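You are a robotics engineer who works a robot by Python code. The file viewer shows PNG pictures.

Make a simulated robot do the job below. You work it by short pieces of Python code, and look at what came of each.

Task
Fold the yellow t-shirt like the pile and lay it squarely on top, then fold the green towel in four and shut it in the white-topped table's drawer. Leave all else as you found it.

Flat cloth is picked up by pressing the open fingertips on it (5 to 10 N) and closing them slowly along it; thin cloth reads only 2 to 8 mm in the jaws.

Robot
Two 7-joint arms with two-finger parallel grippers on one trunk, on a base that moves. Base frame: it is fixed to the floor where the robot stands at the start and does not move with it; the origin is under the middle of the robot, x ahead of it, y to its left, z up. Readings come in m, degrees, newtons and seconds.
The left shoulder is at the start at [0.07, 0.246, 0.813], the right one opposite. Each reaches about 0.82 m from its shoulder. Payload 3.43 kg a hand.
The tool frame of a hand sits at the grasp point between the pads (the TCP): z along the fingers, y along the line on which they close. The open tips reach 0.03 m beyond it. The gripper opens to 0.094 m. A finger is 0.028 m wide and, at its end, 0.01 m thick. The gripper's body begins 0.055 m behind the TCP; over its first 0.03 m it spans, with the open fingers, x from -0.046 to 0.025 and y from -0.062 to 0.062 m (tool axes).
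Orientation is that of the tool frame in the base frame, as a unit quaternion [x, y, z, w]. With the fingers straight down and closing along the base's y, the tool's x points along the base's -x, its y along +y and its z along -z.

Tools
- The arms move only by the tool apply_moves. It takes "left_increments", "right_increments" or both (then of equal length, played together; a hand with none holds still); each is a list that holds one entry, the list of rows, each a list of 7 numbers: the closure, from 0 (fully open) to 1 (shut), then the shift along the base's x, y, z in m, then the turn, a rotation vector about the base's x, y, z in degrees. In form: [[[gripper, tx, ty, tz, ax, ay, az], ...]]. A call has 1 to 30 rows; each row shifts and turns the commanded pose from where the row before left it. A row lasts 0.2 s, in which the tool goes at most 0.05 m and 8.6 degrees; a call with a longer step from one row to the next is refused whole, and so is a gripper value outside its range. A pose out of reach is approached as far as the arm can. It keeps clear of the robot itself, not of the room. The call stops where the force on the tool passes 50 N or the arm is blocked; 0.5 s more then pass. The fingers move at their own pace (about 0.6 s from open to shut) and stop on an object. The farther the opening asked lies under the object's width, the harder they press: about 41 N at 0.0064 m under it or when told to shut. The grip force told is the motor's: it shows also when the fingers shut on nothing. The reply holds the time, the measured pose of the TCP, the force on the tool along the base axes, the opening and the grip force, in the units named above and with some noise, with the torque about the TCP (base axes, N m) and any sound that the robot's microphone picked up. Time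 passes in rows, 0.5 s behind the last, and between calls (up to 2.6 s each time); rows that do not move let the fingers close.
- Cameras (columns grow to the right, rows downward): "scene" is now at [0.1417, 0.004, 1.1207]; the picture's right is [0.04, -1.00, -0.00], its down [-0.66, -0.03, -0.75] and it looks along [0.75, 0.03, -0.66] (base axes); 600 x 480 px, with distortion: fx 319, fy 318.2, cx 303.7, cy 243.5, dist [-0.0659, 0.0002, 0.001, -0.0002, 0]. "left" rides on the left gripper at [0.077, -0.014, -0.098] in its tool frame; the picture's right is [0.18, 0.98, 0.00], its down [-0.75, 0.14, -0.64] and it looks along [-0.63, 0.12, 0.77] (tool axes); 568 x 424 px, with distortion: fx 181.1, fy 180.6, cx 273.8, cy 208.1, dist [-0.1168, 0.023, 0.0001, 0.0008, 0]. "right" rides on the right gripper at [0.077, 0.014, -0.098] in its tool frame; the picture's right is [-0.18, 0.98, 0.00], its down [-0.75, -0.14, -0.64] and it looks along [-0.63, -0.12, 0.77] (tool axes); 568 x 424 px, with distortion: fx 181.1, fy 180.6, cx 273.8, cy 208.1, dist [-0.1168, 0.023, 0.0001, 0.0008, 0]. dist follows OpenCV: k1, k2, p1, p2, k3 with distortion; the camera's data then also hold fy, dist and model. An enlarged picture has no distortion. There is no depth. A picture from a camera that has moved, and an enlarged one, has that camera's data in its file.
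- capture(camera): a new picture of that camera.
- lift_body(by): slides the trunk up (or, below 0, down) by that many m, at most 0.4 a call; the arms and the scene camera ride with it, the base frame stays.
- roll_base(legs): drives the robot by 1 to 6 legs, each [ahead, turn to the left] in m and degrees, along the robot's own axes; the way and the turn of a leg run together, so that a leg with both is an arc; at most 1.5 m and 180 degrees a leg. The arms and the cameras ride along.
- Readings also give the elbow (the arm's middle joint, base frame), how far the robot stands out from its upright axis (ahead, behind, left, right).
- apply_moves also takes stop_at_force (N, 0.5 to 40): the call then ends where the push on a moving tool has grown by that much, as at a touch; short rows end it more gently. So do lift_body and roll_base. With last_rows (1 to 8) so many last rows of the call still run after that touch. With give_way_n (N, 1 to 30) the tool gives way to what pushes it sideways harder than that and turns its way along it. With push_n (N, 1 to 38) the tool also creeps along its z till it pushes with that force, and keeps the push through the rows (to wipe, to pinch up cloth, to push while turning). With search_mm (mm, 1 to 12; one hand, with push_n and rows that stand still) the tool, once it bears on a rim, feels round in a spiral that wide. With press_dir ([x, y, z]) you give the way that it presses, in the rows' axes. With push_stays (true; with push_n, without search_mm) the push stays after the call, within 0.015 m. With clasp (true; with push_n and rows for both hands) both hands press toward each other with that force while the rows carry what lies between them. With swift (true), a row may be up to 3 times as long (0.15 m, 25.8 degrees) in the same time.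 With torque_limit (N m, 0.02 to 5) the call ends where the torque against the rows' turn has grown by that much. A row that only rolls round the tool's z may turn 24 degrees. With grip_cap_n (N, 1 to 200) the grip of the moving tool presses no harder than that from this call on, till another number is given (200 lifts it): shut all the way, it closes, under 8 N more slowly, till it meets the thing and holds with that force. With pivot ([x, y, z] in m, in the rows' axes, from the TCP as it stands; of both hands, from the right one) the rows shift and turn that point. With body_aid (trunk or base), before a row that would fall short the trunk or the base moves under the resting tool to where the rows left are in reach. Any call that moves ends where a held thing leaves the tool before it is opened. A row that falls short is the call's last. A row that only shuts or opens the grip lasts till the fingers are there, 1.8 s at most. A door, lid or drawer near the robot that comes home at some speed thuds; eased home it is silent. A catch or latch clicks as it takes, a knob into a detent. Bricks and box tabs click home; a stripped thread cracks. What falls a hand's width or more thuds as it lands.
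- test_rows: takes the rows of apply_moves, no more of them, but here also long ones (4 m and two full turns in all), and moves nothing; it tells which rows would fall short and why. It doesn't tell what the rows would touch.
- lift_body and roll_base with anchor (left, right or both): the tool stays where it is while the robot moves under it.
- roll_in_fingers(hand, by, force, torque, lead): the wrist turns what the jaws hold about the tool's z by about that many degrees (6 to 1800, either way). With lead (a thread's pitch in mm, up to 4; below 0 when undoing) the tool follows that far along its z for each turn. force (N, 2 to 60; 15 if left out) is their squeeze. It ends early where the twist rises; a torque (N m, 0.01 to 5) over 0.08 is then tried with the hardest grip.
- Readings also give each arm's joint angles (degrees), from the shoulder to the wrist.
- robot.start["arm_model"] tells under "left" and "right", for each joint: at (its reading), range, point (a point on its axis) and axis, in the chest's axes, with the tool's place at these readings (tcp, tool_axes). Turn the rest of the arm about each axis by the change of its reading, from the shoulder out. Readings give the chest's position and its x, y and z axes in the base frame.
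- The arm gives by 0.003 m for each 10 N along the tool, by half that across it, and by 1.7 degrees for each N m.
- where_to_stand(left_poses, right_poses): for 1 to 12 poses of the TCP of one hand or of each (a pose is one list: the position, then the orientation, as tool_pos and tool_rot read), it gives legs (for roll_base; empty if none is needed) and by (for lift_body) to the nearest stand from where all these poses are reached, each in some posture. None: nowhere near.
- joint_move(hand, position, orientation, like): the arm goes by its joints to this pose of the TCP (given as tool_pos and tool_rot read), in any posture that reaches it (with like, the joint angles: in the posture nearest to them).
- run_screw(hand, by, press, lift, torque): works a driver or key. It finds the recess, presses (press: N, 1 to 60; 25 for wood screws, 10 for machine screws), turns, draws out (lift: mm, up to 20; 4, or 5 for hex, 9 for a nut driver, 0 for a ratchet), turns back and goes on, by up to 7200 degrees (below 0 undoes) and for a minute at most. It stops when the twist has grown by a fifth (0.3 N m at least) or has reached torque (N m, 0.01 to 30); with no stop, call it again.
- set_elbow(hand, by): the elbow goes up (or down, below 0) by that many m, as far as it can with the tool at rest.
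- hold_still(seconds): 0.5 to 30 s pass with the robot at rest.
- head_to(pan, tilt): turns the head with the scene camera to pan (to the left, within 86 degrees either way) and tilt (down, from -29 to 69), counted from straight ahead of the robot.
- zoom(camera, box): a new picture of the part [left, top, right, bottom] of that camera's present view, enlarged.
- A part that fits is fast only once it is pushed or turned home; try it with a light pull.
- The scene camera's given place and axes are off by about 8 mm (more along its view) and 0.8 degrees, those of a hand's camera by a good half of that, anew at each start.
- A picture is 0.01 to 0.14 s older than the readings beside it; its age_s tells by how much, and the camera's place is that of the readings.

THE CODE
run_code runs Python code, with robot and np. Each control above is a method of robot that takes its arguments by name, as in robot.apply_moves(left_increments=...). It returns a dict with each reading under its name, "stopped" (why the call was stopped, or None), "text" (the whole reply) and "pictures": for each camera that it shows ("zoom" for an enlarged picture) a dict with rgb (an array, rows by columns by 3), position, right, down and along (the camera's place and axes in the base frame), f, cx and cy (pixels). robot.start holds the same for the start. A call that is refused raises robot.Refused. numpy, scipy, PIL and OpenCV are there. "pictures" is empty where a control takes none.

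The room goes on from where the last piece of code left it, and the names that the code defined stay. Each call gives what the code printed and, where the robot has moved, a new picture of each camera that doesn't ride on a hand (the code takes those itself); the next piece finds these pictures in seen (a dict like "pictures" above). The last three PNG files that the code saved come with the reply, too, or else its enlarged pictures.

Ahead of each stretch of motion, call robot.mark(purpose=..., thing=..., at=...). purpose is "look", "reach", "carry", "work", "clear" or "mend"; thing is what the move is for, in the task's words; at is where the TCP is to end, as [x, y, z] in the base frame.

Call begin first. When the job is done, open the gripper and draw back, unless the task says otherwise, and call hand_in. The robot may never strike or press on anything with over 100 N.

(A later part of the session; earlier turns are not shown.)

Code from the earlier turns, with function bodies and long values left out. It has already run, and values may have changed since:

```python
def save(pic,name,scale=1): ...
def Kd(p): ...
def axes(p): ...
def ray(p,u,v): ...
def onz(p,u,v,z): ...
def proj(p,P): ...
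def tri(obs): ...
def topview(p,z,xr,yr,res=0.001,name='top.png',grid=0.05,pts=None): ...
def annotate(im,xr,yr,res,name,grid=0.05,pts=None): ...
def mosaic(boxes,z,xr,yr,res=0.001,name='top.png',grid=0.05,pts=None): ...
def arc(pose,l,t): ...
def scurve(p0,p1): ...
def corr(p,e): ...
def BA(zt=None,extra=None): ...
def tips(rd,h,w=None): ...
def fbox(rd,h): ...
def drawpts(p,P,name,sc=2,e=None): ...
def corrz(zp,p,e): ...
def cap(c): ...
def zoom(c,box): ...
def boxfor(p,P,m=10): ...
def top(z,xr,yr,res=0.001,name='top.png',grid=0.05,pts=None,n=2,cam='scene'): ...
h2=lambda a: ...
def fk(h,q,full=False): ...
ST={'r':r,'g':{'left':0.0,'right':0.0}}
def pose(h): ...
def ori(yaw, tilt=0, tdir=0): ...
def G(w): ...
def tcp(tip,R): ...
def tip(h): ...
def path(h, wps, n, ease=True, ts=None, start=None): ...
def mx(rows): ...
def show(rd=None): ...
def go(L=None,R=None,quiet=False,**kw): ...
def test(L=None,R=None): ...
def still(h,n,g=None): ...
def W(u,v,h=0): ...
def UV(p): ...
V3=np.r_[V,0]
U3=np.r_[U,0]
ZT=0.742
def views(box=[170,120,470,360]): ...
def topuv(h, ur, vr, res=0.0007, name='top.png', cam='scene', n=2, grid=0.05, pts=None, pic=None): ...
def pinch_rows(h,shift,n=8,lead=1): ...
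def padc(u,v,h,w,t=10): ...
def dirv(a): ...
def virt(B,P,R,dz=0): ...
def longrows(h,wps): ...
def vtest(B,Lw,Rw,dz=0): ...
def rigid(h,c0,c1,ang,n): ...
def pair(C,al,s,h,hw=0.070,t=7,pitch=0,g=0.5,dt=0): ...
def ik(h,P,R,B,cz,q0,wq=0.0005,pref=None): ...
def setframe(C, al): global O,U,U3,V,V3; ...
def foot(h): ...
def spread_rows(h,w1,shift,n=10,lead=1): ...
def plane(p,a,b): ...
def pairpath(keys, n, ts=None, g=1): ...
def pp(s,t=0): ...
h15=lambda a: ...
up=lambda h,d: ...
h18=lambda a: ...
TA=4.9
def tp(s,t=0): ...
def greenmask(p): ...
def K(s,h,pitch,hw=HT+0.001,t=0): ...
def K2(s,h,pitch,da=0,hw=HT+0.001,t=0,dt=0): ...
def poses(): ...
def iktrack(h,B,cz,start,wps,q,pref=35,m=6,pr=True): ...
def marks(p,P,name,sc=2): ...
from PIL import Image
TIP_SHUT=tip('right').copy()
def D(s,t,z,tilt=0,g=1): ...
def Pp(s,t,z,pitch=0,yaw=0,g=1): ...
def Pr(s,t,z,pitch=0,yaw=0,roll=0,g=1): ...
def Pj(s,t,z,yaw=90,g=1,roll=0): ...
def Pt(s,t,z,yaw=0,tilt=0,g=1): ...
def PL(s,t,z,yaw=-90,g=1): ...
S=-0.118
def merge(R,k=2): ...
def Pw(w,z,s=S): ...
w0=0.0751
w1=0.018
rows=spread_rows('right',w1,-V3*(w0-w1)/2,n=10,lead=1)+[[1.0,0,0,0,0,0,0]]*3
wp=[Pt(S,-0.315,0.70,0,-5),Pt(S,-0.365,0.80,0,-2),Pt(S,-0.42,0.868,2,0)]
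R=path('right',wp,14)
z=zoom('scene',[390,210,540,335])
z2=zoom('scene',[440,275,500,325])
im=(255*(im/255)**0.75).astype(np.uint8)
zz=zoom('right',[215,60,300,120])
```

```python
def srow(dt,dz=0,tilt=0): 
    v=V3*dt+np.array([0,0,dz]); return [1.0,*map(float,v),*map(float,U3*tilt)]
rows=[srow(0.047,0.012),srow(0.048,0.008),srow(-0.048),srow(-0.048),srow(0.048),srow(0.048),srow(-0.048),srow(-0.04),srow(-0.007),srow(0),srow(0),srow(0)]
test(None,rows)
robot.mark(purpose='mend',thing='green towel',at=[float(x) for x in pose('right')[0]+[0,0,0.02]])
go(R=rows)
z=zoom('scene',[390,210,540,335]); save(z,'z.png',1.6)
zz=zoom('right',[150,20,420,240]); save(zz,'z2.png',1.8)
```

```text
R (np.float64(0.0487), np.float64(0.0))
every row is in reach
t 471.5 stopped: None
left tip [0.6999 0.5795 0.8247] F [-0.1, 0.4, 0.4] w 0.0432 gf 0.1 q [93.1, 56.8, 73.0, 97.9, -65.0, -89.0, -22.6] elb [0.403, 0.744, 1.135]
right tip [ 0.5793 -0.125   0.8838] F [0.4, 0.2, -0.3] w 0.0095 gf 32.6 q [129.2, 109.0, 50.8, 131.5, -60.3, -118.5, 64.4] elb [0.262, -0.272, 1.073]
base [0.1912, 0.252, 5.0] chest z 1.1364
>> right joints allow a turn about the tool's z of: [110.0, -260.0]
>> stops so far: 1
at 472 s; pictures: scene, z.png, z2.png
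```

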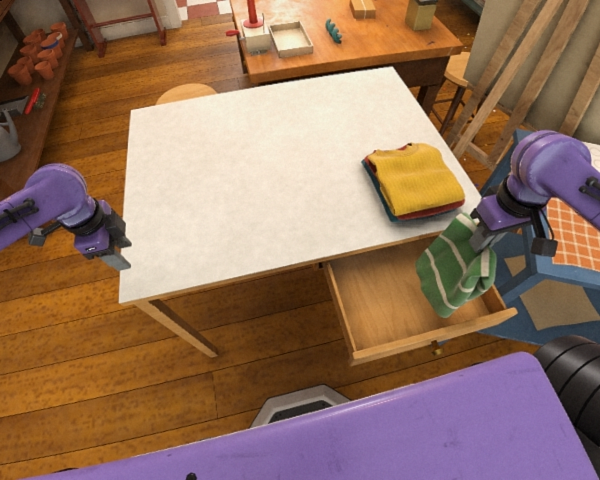

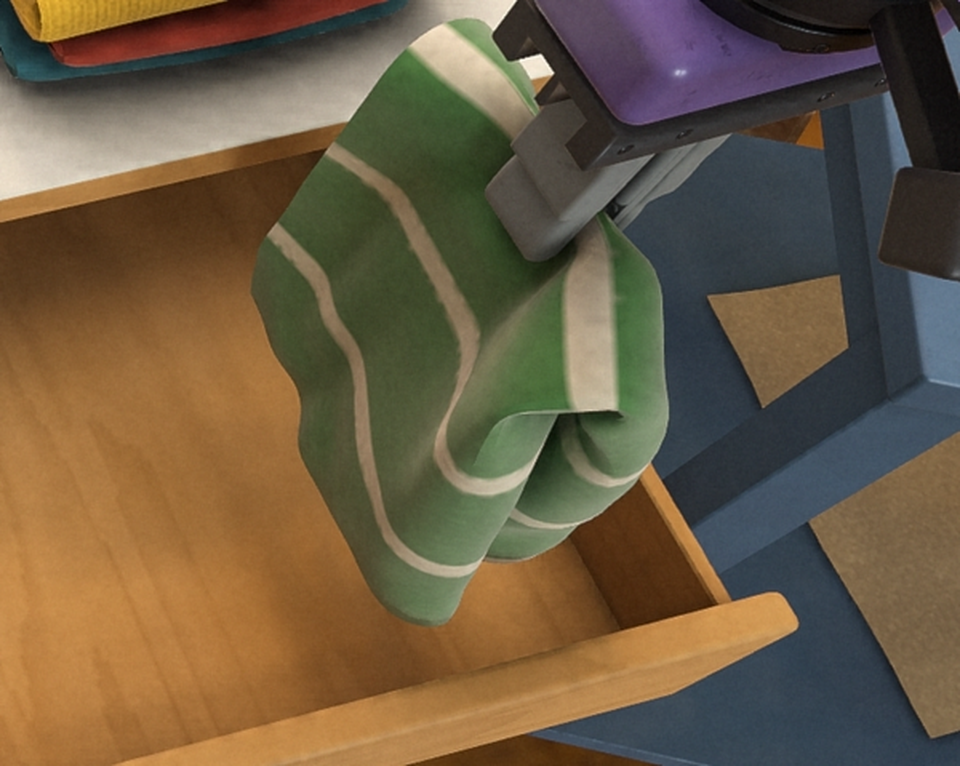

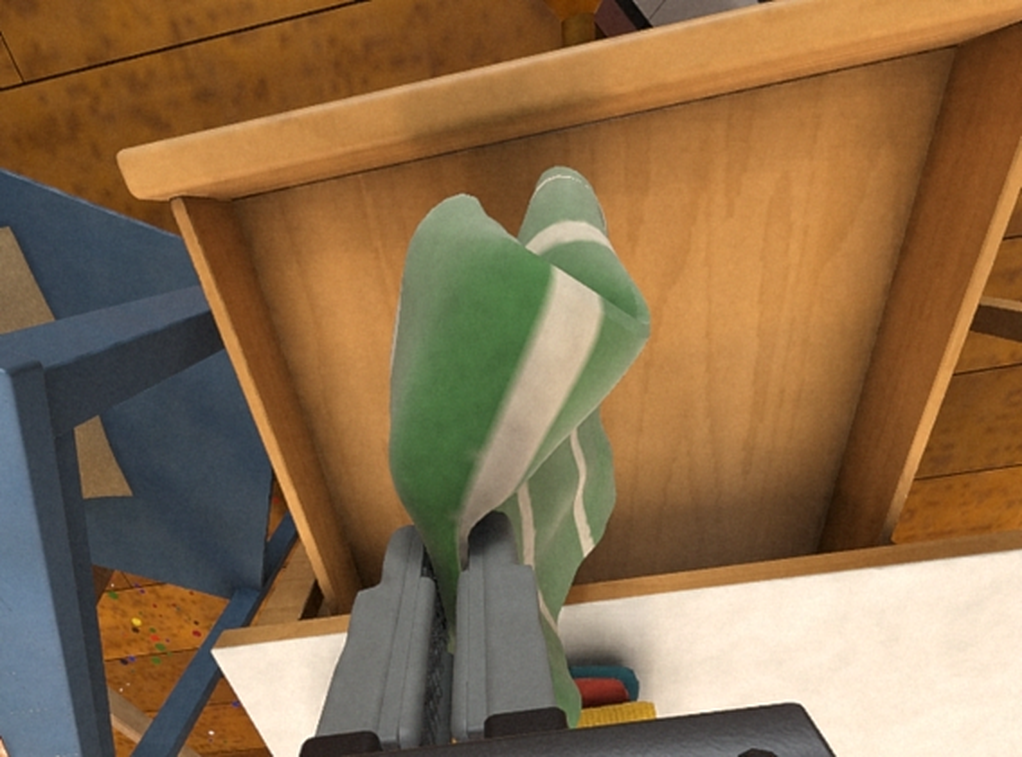

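```python
z=zoom('scene',[400,215,520,325]); save(z,'z.png',1.6)
z2=zoom('scene',[435,270,495,325]); im=z2['rgb'].astype(float); im=(255*(im/255)**0.75).astype(np.uint8); Image.fromarray(im).resize((int(im.shape[1]*1.7),int(im.shape[0]*1.7))).save('z3.png')
zz=zoom('right',[215,40,365,240]); save(zz,'z2.png',1.8)
```

```text
at 476 s; pictures: z.png, z3.png, z2.png
```

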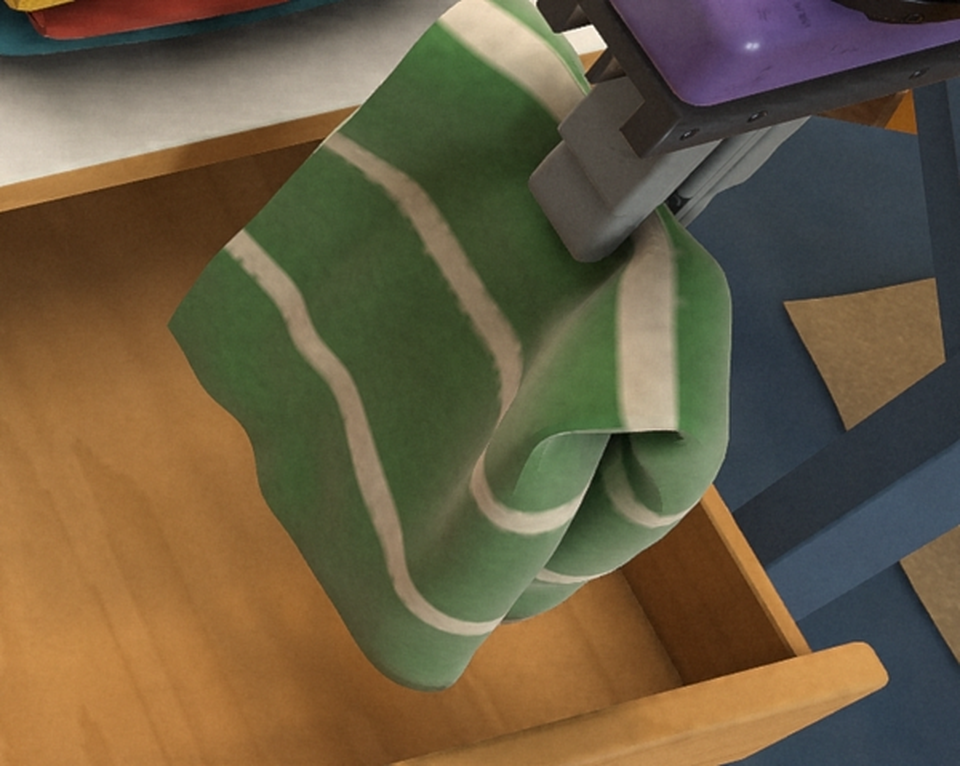

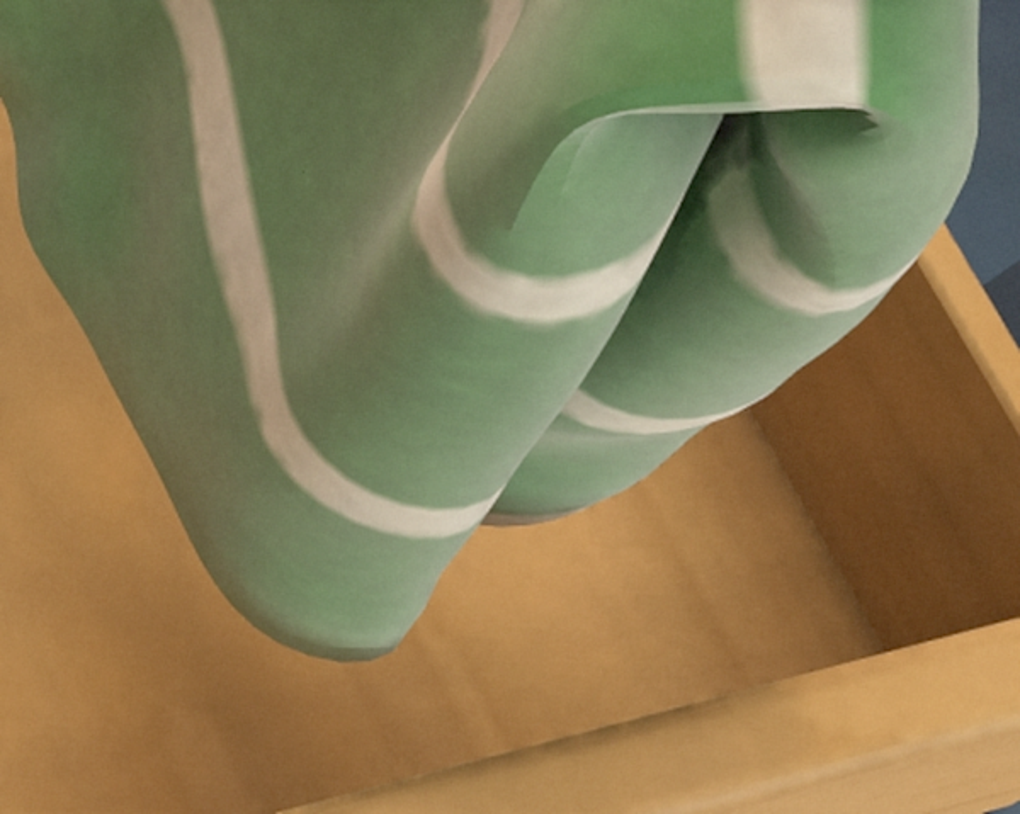

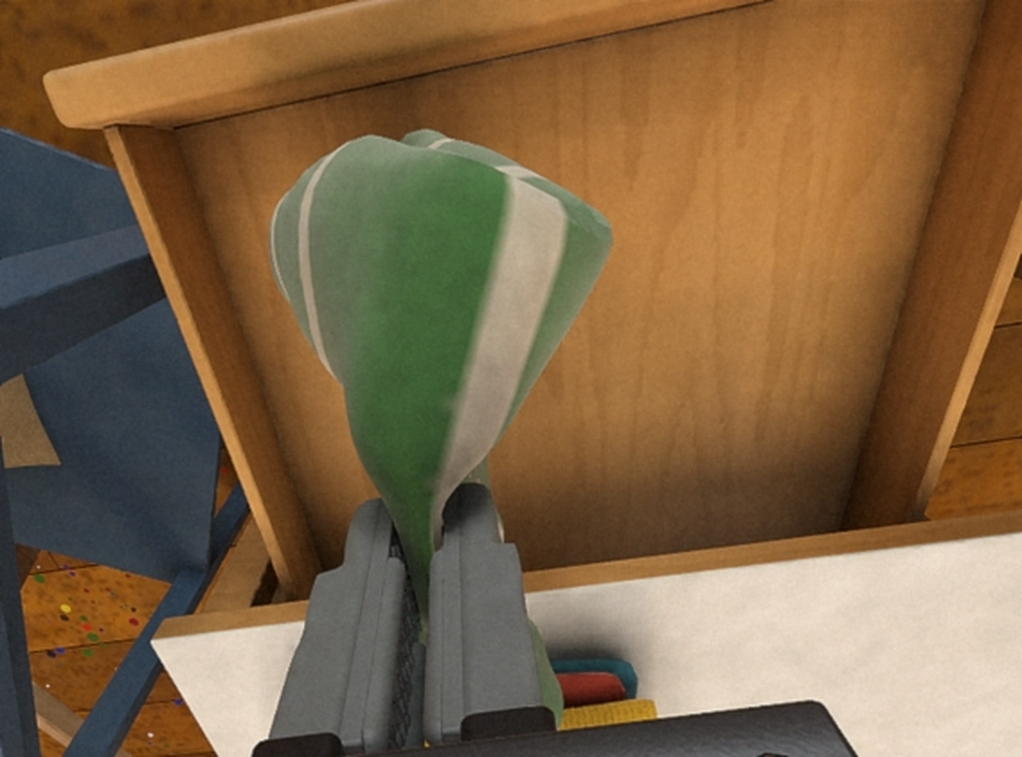

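```python
for nm,(u,v) in dict(tubeL=(430,690),farL=(168,326),tubeR=(520,623)).items():
    for zq in (0.66,0.675,0.69,0.705):
        print(nm,zq,UV(onz(z,u/1.6,v/1.6,zq)).round(3),end='; ')
    print()
# left tube's lowest stripe seen by both cameras
print(tri([(z,480/1.6,630/1.6),(zz,440/1.8,143/1.8)]), UV(tri([(z,480/1.6,630/1.6),(zz,440/1.8,143/1.8)])[0]))
```

```text
tubeL 0.66 [-0.193 -0.432]; tubeL 0.675 [-0.196 -0.424]; tubeL 0.69 [-0.198 -0.416]; tubeL 0.705 [-0.201 -0.408]; 
farL 0.66 [-0.037 -0.401]; farL 0.675 [-0.043 -0.394]; farL 0.69 [-0.049 -0.386]; farL 0.705 [-0.054 -0.379]; 
tubeR 0.66 [-0.178 -0.474]; tubeR 0.675 [-0.181 -0.465]; tubeR 0.69 [-0.184 -0.457]; tubeR 0.705 [-0.187 -0.448]; 
(array([ 0.5041, -0.1205,  0.7454]), [0.0007097921492845689, 0.0007097921492843944]) [-0.1937 -0.4105]
at 476 s; pictures: none, as the robot has not moved
```

```python
wp=[Pt(S+0.004,-0.46,0.853,-3,0),Pt(S+0.006,-0.51,0.845,-6,0),Pt(S+0.006,-0.548,0.843,-6,0)]
R=path('right',wp,12)
S2=S+0.006
wl=[Pt(S2,-0.535,0.833,-6,0),Pt(S2,-0.49,0.824,-5,-2),Pt(S2,-0.44,0.806,-4,-6),Pt(S2,-0.385,0.778,-2,-11),Pt(S2,-0.335,0.74,-1,-16),Pt(S2,-0.303,0.70,0,-20)]
test(None,merge(R)+path('right',wl,16,start=wp[-1]))
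robot.mark(purpose='carry',thing='green towel',at=[float(x) for x in tcp(wp[-1][0],wp[-1][1])])
go(R=R)
z=zoom('scene',[430,210,570,335]); save(z,'z.png',1.6)
zz=zoom('right',[190,20,400,240]); save(zz,'z2.png',1.8)
```

```text
R (np.float64(0.0302), np.float64(2.68))
every row is in reach
t 480.8 stopped: None
left tip [0.7    0.5796 0.8247] F [-0.3, 0.8, 0.2] w 0.0432 gf 0.0 q [93.2, 56.8, 73.0, 98.0, -64.9, -89.1, -22.5] elb [0.402, 0.744, 1.134]
right tip [ 0.5974 -0.2509  0.8437] F [0.4, 0.8, -0.2] w 0.0095 gf 32.4 q [132.4, 114.6, 48.5, 111.0, -68.0, -114.2, 45.7] elb [0.245, -0.265, 1.05]
base [0.1912, 0.252, 5.0] chest z 1.1355
>> right joints allow a turn about the tool's z of: [130.0, -230.0]
>> stops so far: 1
at 481 s; pictures: scene, z.png, z2.png
```

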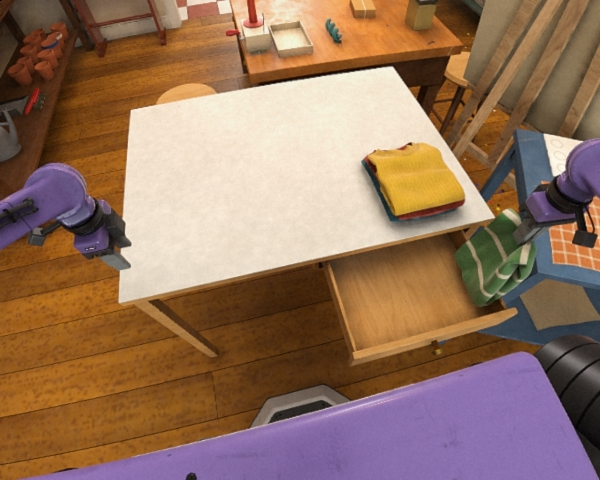

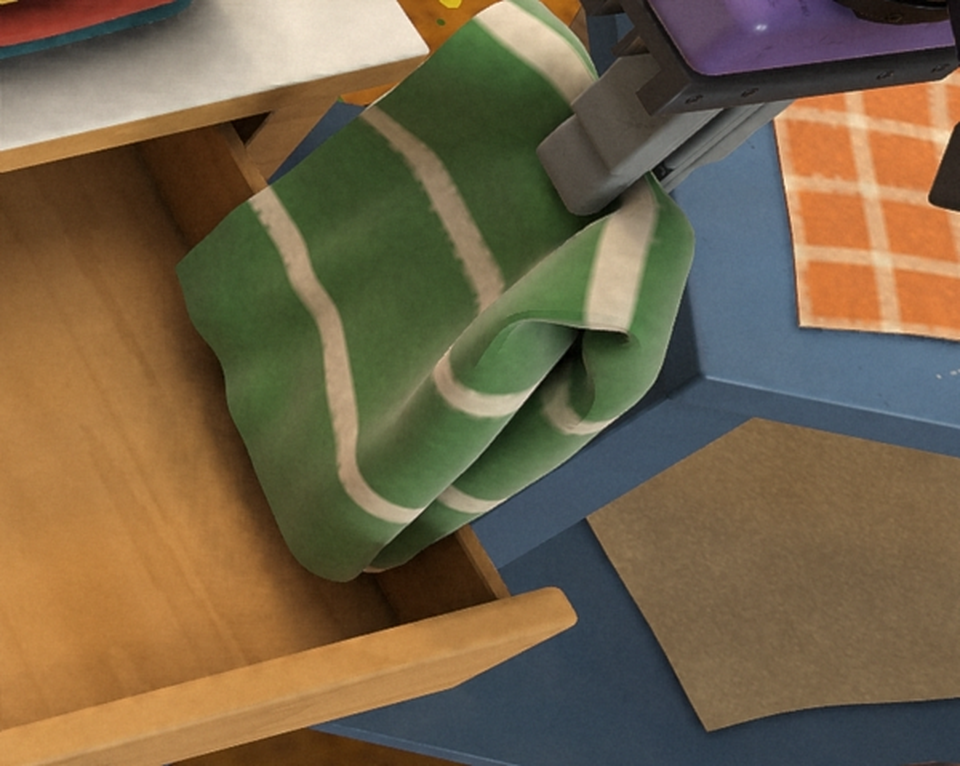

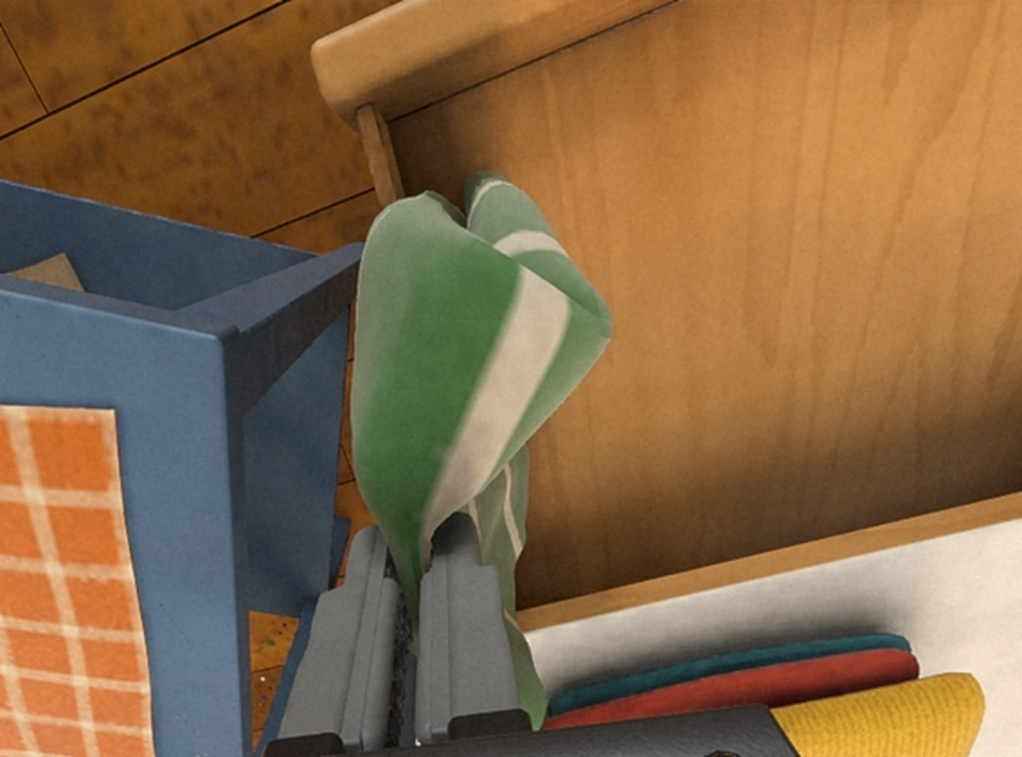

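```python
wl=[Pt(S2,-0.525,0.839,-6,0),Pt(S2,-0.48,0.828,-5,-3),Pt(S2,-0.43,0.808,-4,-8),Pt(S2,-0.378,0.779,-2,-13),Pt(S2,-0.332,0.742,-1,-17),Pt(S2,-0.302,0.705,0,-20)]
R=path('right',wl,20)
test(None,R)
robot.mark(purpose='carry',thing='green towel',at=[float(x) for x in tcp(wl[-1][0],wl[-1][1])])
go(R=R)
z=zoom('scene',[350,235,490,355]); save(z,'z.png',1.6)
zz=zoom('right',[110,20,400,240]); save(zz,'z2.png',1.8)
topuv(0.645-ZT,(-0.25,0.03),(-0.55,-0.2),0.0004,name='top2.png',cam='right')
```

```text
R (np.float64(0.0175), np.float64(1.58))
every row is in reach
t 486.4 stopped: None
left tip [0.6999 0.5796 0.8247] F [-0.5, 1.0, 0.5] w 0.0432 gf 0.0 q [93.1, 56.8, 73.0, 97.9, -65.0, -89.0, -22.5] elb [0.402, 0.744, 1.134]
right tip [ 0.5759 -0.0054  0.7057] F [0.9, -1.1, 1.1] w 0.0095 gf 32.9 q [102.7, 45.0, 33.2, 123.0, -94.3, -77.3, 106.5] elb [0.514, -0.162, 1.157]
base [0.1912, 0.252, 5.0] chest z 1.136
>> right joints allow a turn about the tool's z of: [60.0, -270.0]
>> stops so far: 1
at 486 s; pictures: scene, z.png, z2.png, top2.png
```

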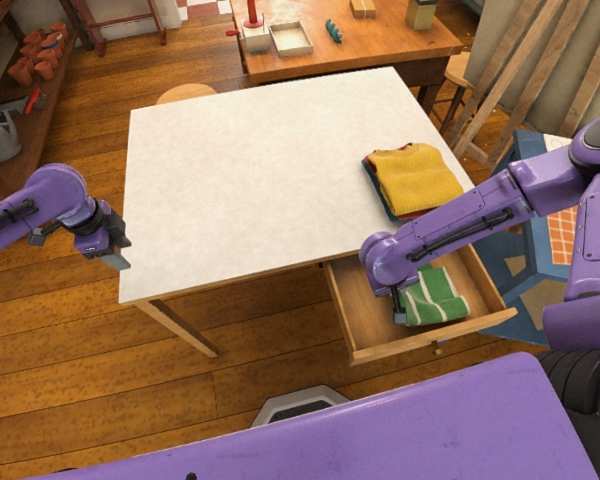

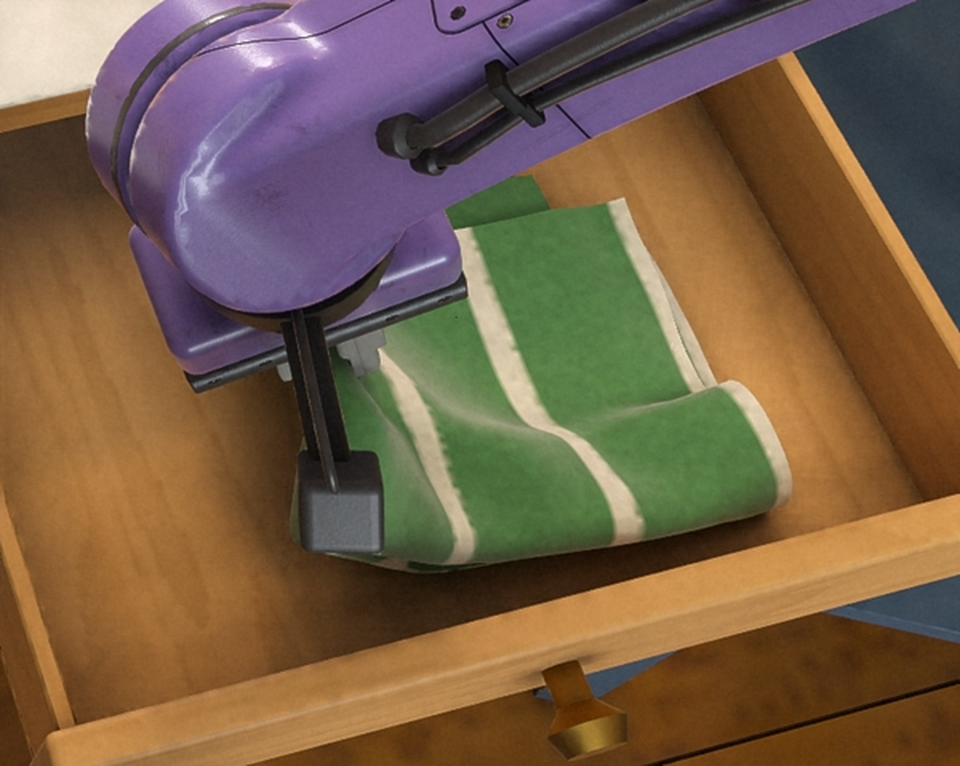

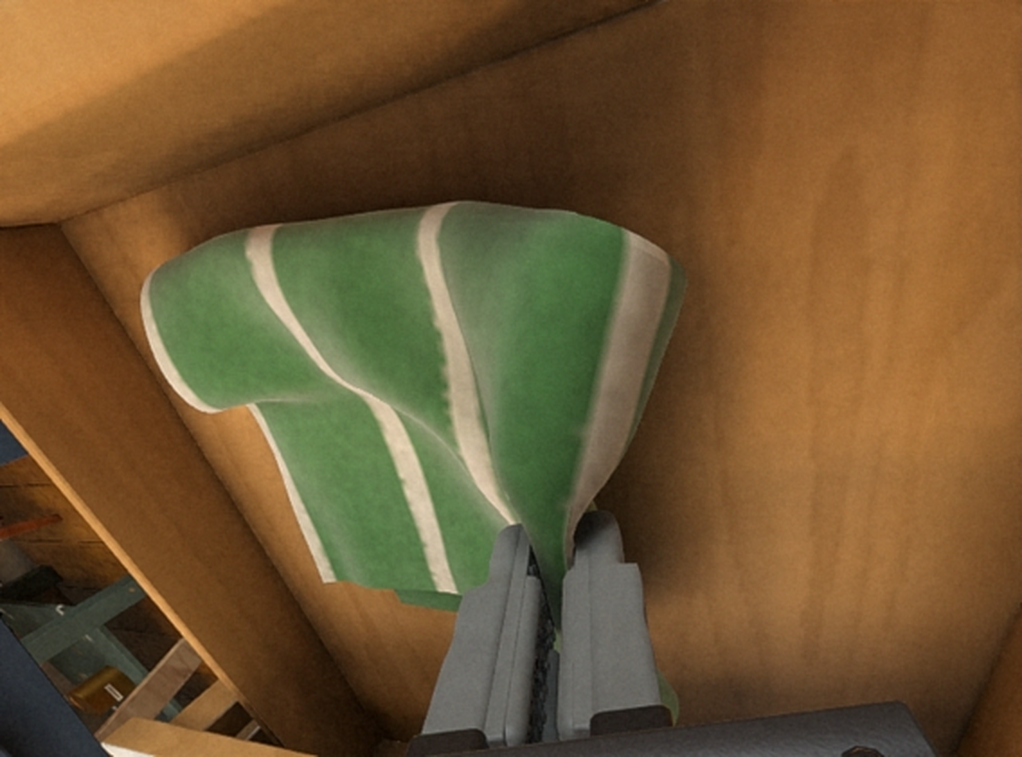

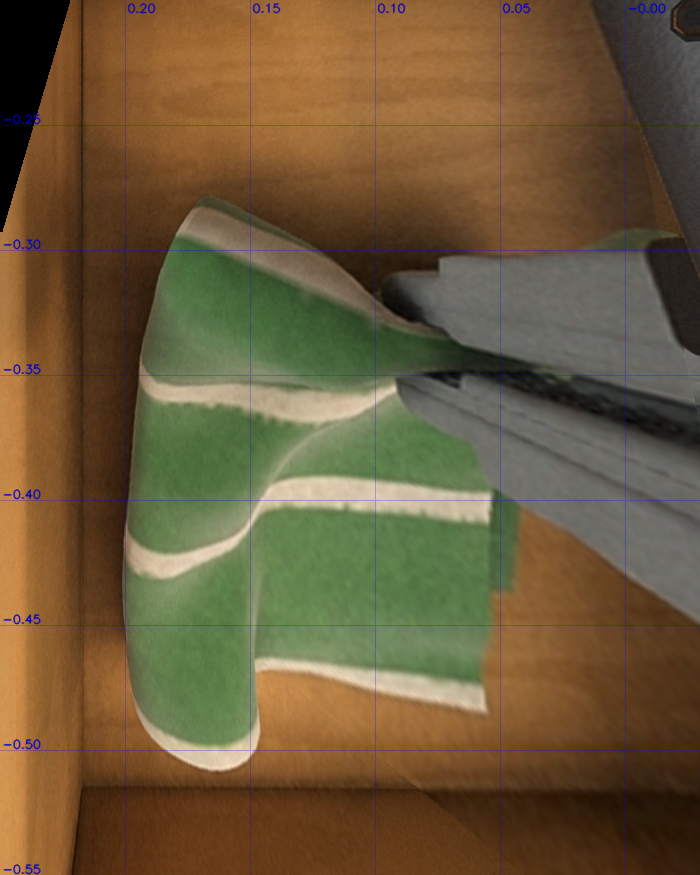

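```python
wp=[Pt(S2,-0.296,0.685,0,-20),Pt(S2,-0.295,0.667,0,-18),Pt(S2,-0.288,0.669,0,-14,G(0.06)),Pt(S2,-0.283,0.695,0,-7,G(0.094))]
R=path('right',wp,13,ts=np.array([2.5,5,9,13.]),ease=False)
test(None,R)
robot.mark(purpose='carry',thing='green towel',at=[float(x) for x in tcp(wp[1][0],wp[1][1])])
go(R=R)
z=zoom('scene',[350,235,490,355]); save(z,'z.png',1.6)
zz=zoom('right',[110,20,400,240]); save(zz,'z2.png',1.8)
topuv(0.645-ZT,(-0.25,0.03),(-0.55,-0.2),0.0004,name='top2.png',cam='right')
```

```text
R (np.float64(0.0094), np.float64(1.75))
every row is in reach
t 490.3 stopped: None
left tip [0.7    0.5797 0.8246] F [-0.4, 0.8, 0.4] w 0.0432 gf 0.1 q [93.4, 56.9, 73.1, 98.1, -64.6, -89.4, -22.4] elb [0.402, 0.744, 1.132]
right tip [0.5749 0.0135 0.6947] F [0.2, -0.3, 0.6] w 0.094 gf 0.0 q [102.4, 53.9, 34.3, 123.5, -98.2, -64.5, 94.3] elb [0.486, -0.1961, 1.146]
base [0.1912, 0.252, 5.0] chest z 1.1329
>> right joints allow a turn about the tool's z of: [80.0, -260.0]
>> stops so far: 1
at 490 s; pictures: scene, z.png, z2.png, top2.png
```

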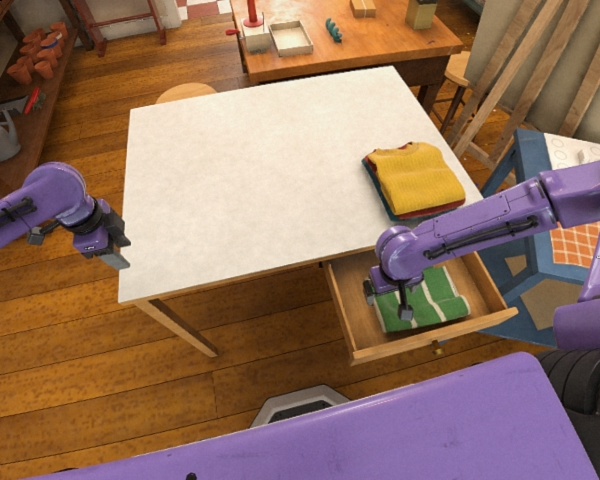

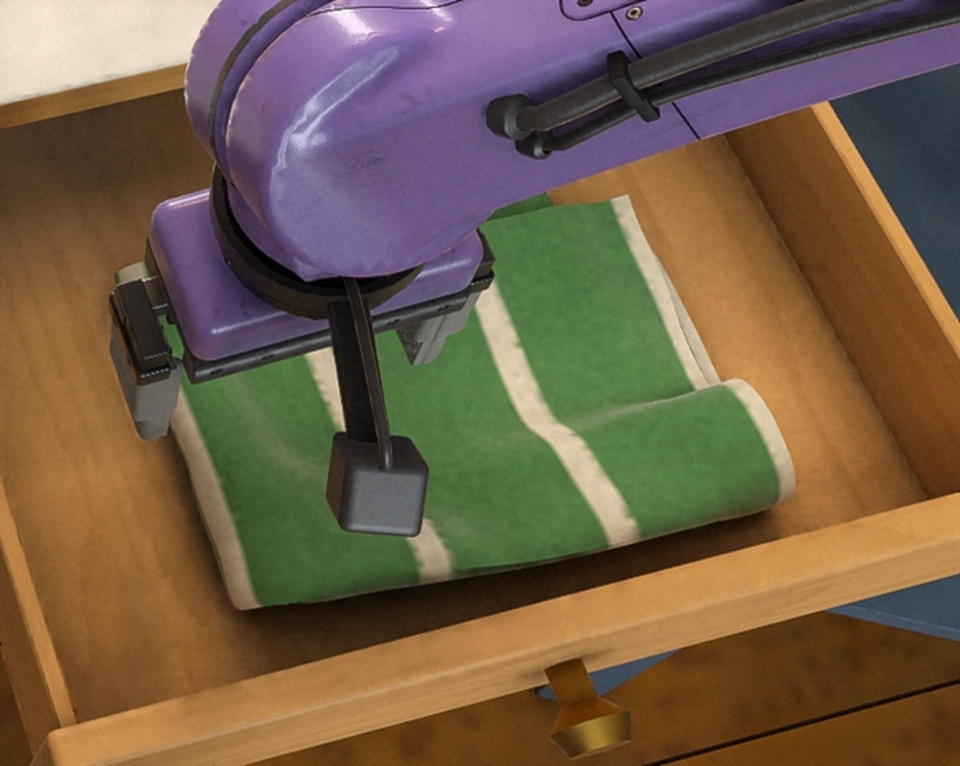

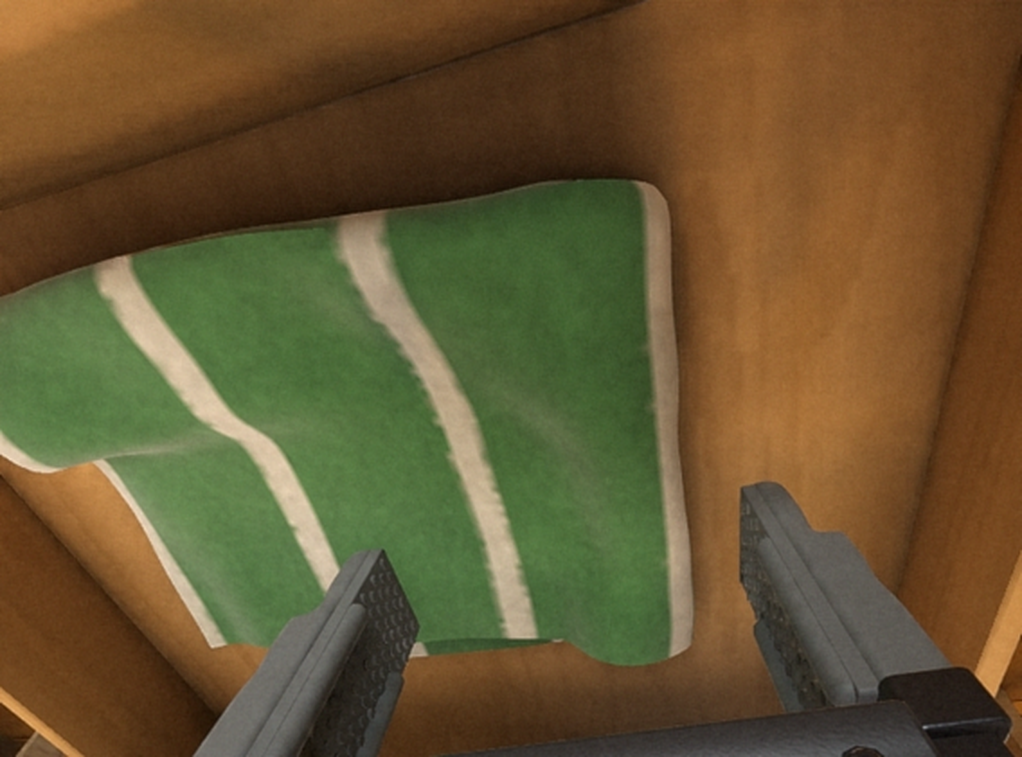

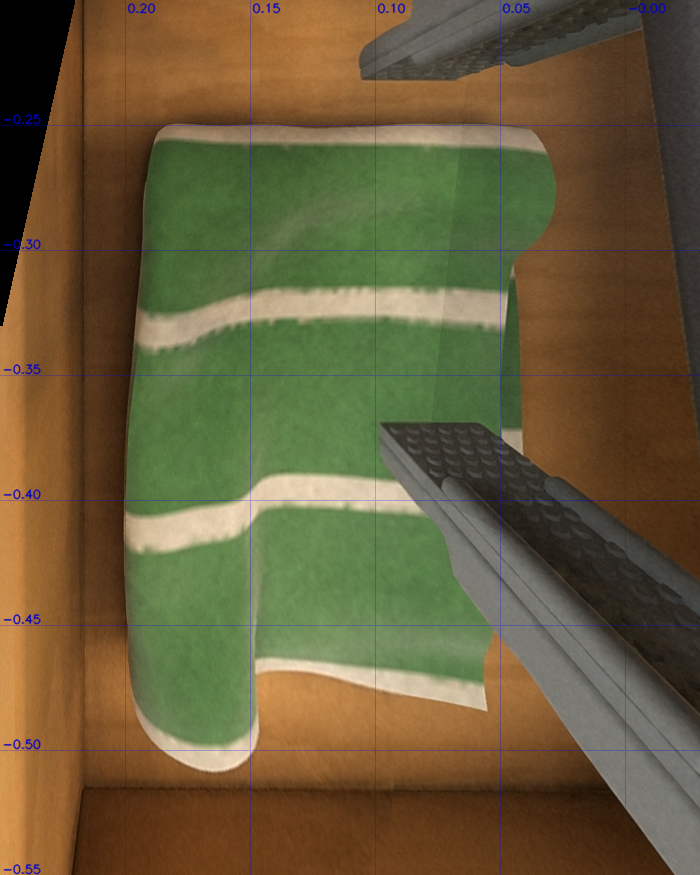

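```python
for nm,a,b in [('top far corner',(626,195),(214,647)),('valley end',(716,383),(104,461))]:
    X,e=tri([(z,a[0]/1.6,a[1]/1.6),(zz,b[0]/1.8,b[1]/1.8)]); print(nm,UV(X).round(3),X[2].round(3),np.round(e,4))
z2=zoom('scene',[420,255,480,325]); im=z2['rgb'].astype(float); im=(255*(im/255)**0.8).astype(np.uint8); Image.fromarray(im).resize((int(im.shape[1]*1.7),int(im.shape[0]*1.7))).save('z3.png')
zr=zoom('right',[70,60,250,230]); save(zr,'z2.png',1.8)
topuv(0.642-ZT,(-0.25,0.03),(-0.55,-0.2),0.0004,name='top.png')
```

```text
top far corner [-0.064 -0.469] 0.655 [0.0008 0.0008]
valley end [-0.144 -0.479] 0.632 [0.0003 0.0003]
at 490 s; pictures: z3.png, z2.png, top.png
```

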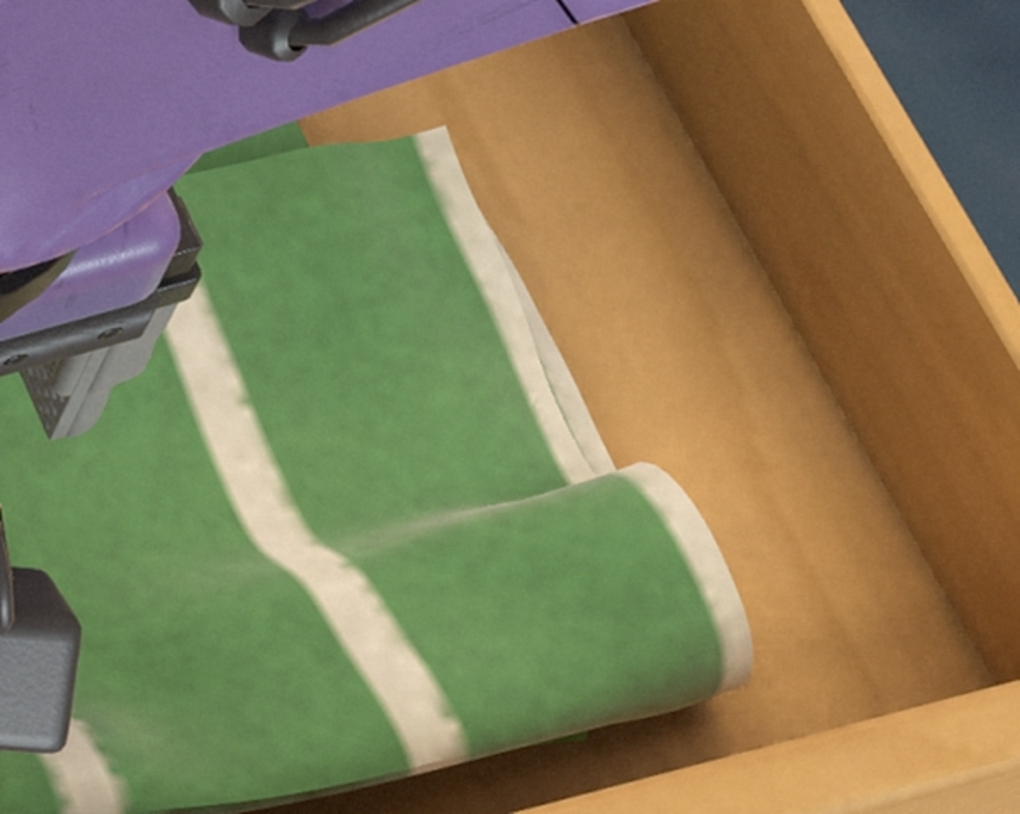

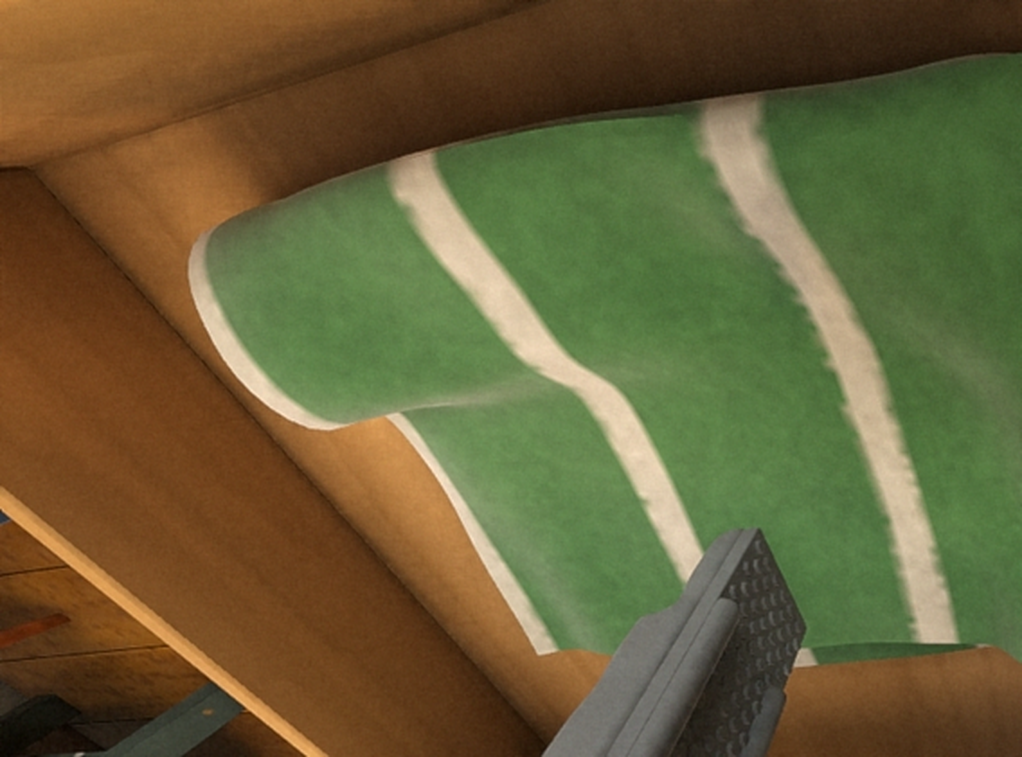

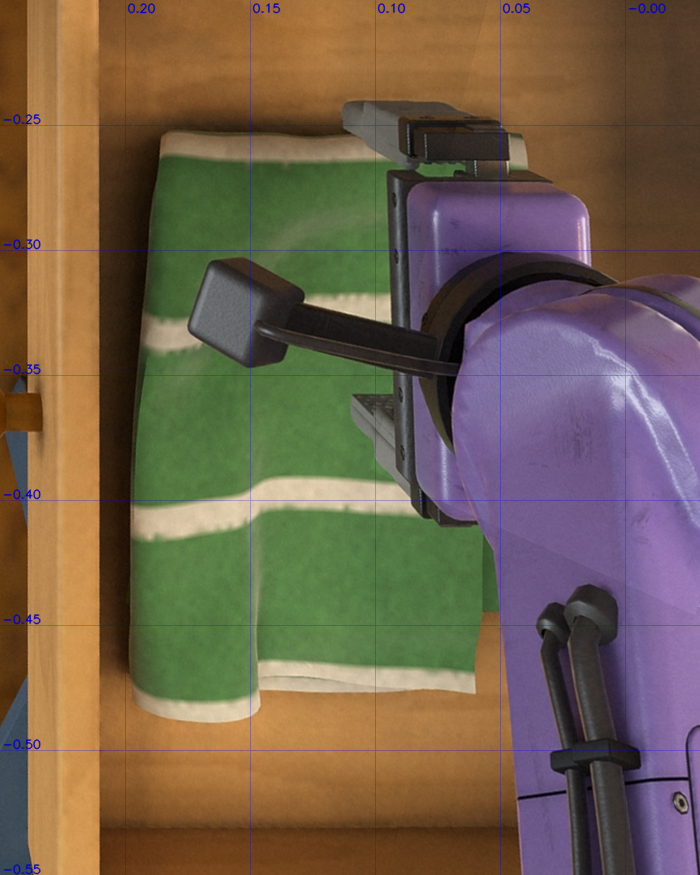

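```python
zk=zoom('scene',[420,330,456,362]); save(zk,'zk.png',1.4)
pr=cap('right'); save(pr,'r.png',2)
K=np.array([0.681,-0.048,0.668])-0.25*U3
print(K,UV(K),proj(zk,[K])*1.4, proj(pr,[K])*2)
def Pk(K,pitch,back,g):
    R=ori(TA,pitch,TA); return (K+R.apply([0,0,0.012-back]),R,g)
wk=[Pt(-0.135,-0.305,0.755,0,-3,G(0.08)),(np.r_[tp(-0.225,-0.345),0.765],ori(TA,10,TA),G(0.06)),Pk(K,18,0.06,G(0.052)),Pk(K,18,0,G(0.052))]
Rk=path('right',wk,18)
ws=[Pk(K+0.10*U3,25,0,1),Pk(K+0.25*U3,25,0,1)]
Rs=path('right',ws,10,start=wk[-1])
test(None,Rk+Rs)
print(ws[-1][0],TIP_SHUT)
```

```text
[ 0.4319 -0.0694  0.668 ] [-0.2612 -0.3533] [[427.7362 428.6162]] [[ 198.415  -128.6692]]
R (np.float64(0.0317), np.float64(2.19))
right hand would fall short: row 9, 10, 11, 12, 25, 26, 27, 28 (row 9: joint 4 at its end (1 is at the shoulder); short by 0.024 m and 2.0 degrees; another posture of the arm reaches the last pose; with body_aid the robot looks for a place from which the rows are in reach)
[ 0.6861 -0.0476  0.6571] [ 0.6858 -0.0464  0.6576]
at 490 s; pictures: scene, zk.png, r.png
```

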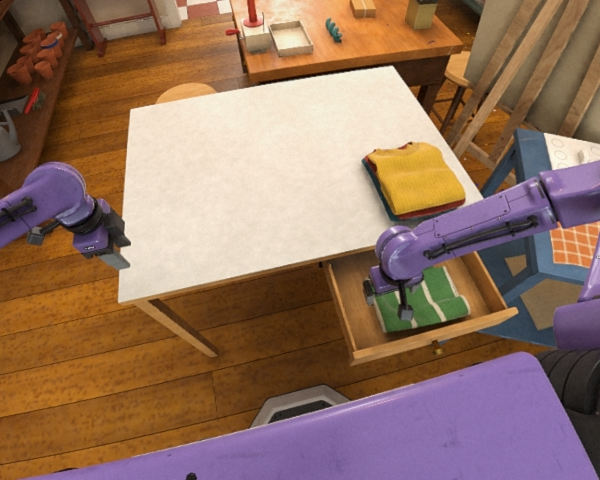

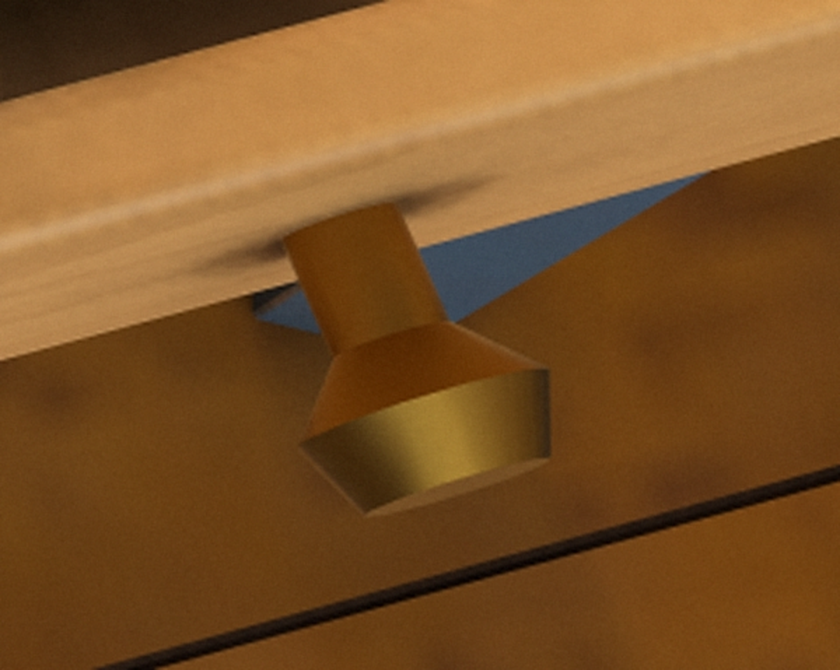

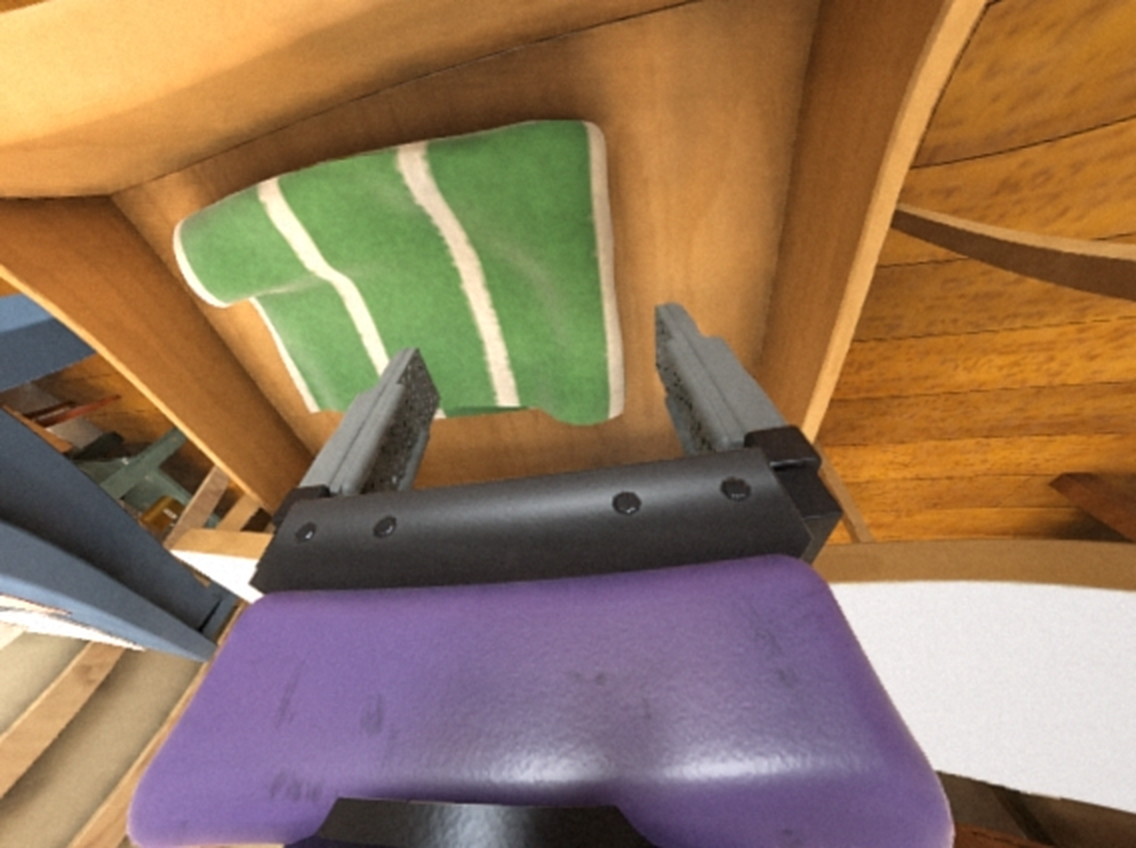

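```python
def tst(rows): 
    r=robot.test_rows(right_increments=[rows]); return r['text'][:420]
for zc,pm,back in [(0.738,0,0.045),(0.735,5,0.04),(0.738,-5,0.045)]:
    wk=[Pt(-0.135,-0.305,0.735,0,-3,G(0.08)),(np.r_[tp(-0.235,-0.348),zc],ori(TA,pm,TA),G(0.06)),Pk(K,pm+8,back,G(0.052)),Pk(K,18,0,G(0.052))]
    Rk=path('right',wk,16)
    for pe in (25,22):
        ws=[Pk(K+0.10*U3,pe,0,1),Pk(K+0.25*U3,pe,0,1)]
        Rs=path('right',ws,10,start=wk[-1])
        print(zc,pm,back,pe,tst(Rk+Rs))
```

```text
0.738 0 0.045 25 right hand would fall short: row 11, 25, 26 (row 11: joint 4 at its end (1 is at the shoulder); short by 0.025 m and 3.0 degrees; another posture of the arm reaches the last pose; with body_aid the robot looks for a place from which the rows are in reach)
0.738 0 0.045 22 right hand would fall short: row 11, 25, 26 (row 11: joint 4 at its end (1 is at the shoulder); short by 0.025 m and 3.0 degrees; another posture of the arm reaches the last pose; with body_aid the robot looks for a place from which the rows are in reach)
0.735 5 0.04 25 right hand would fall short: row 10, 11, 25, 26 (row 10: joint 4 at its end (1 is at the shoulder); short by 0.009 m and 1.0 degrees; another posture of the arm reaches the last pose; with body_aid the robot looks for a place from which the rows are in reach)
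0.735 5 0.04 22 right hand would fall short: row 10, 11, 25, 26 (row 10: joint 4 at its end (1 is at the shoulder); short by 0.009 m and 1.0 degrees; another posture of the arm reaches the last pose; with body_aid the robot looks for a place from which the rows are in reach)
0.738 -5 0.045 25 every row is in reach
0.738 -5 0.045 22 every row is in reach
at 490 s; pictures: scene
```

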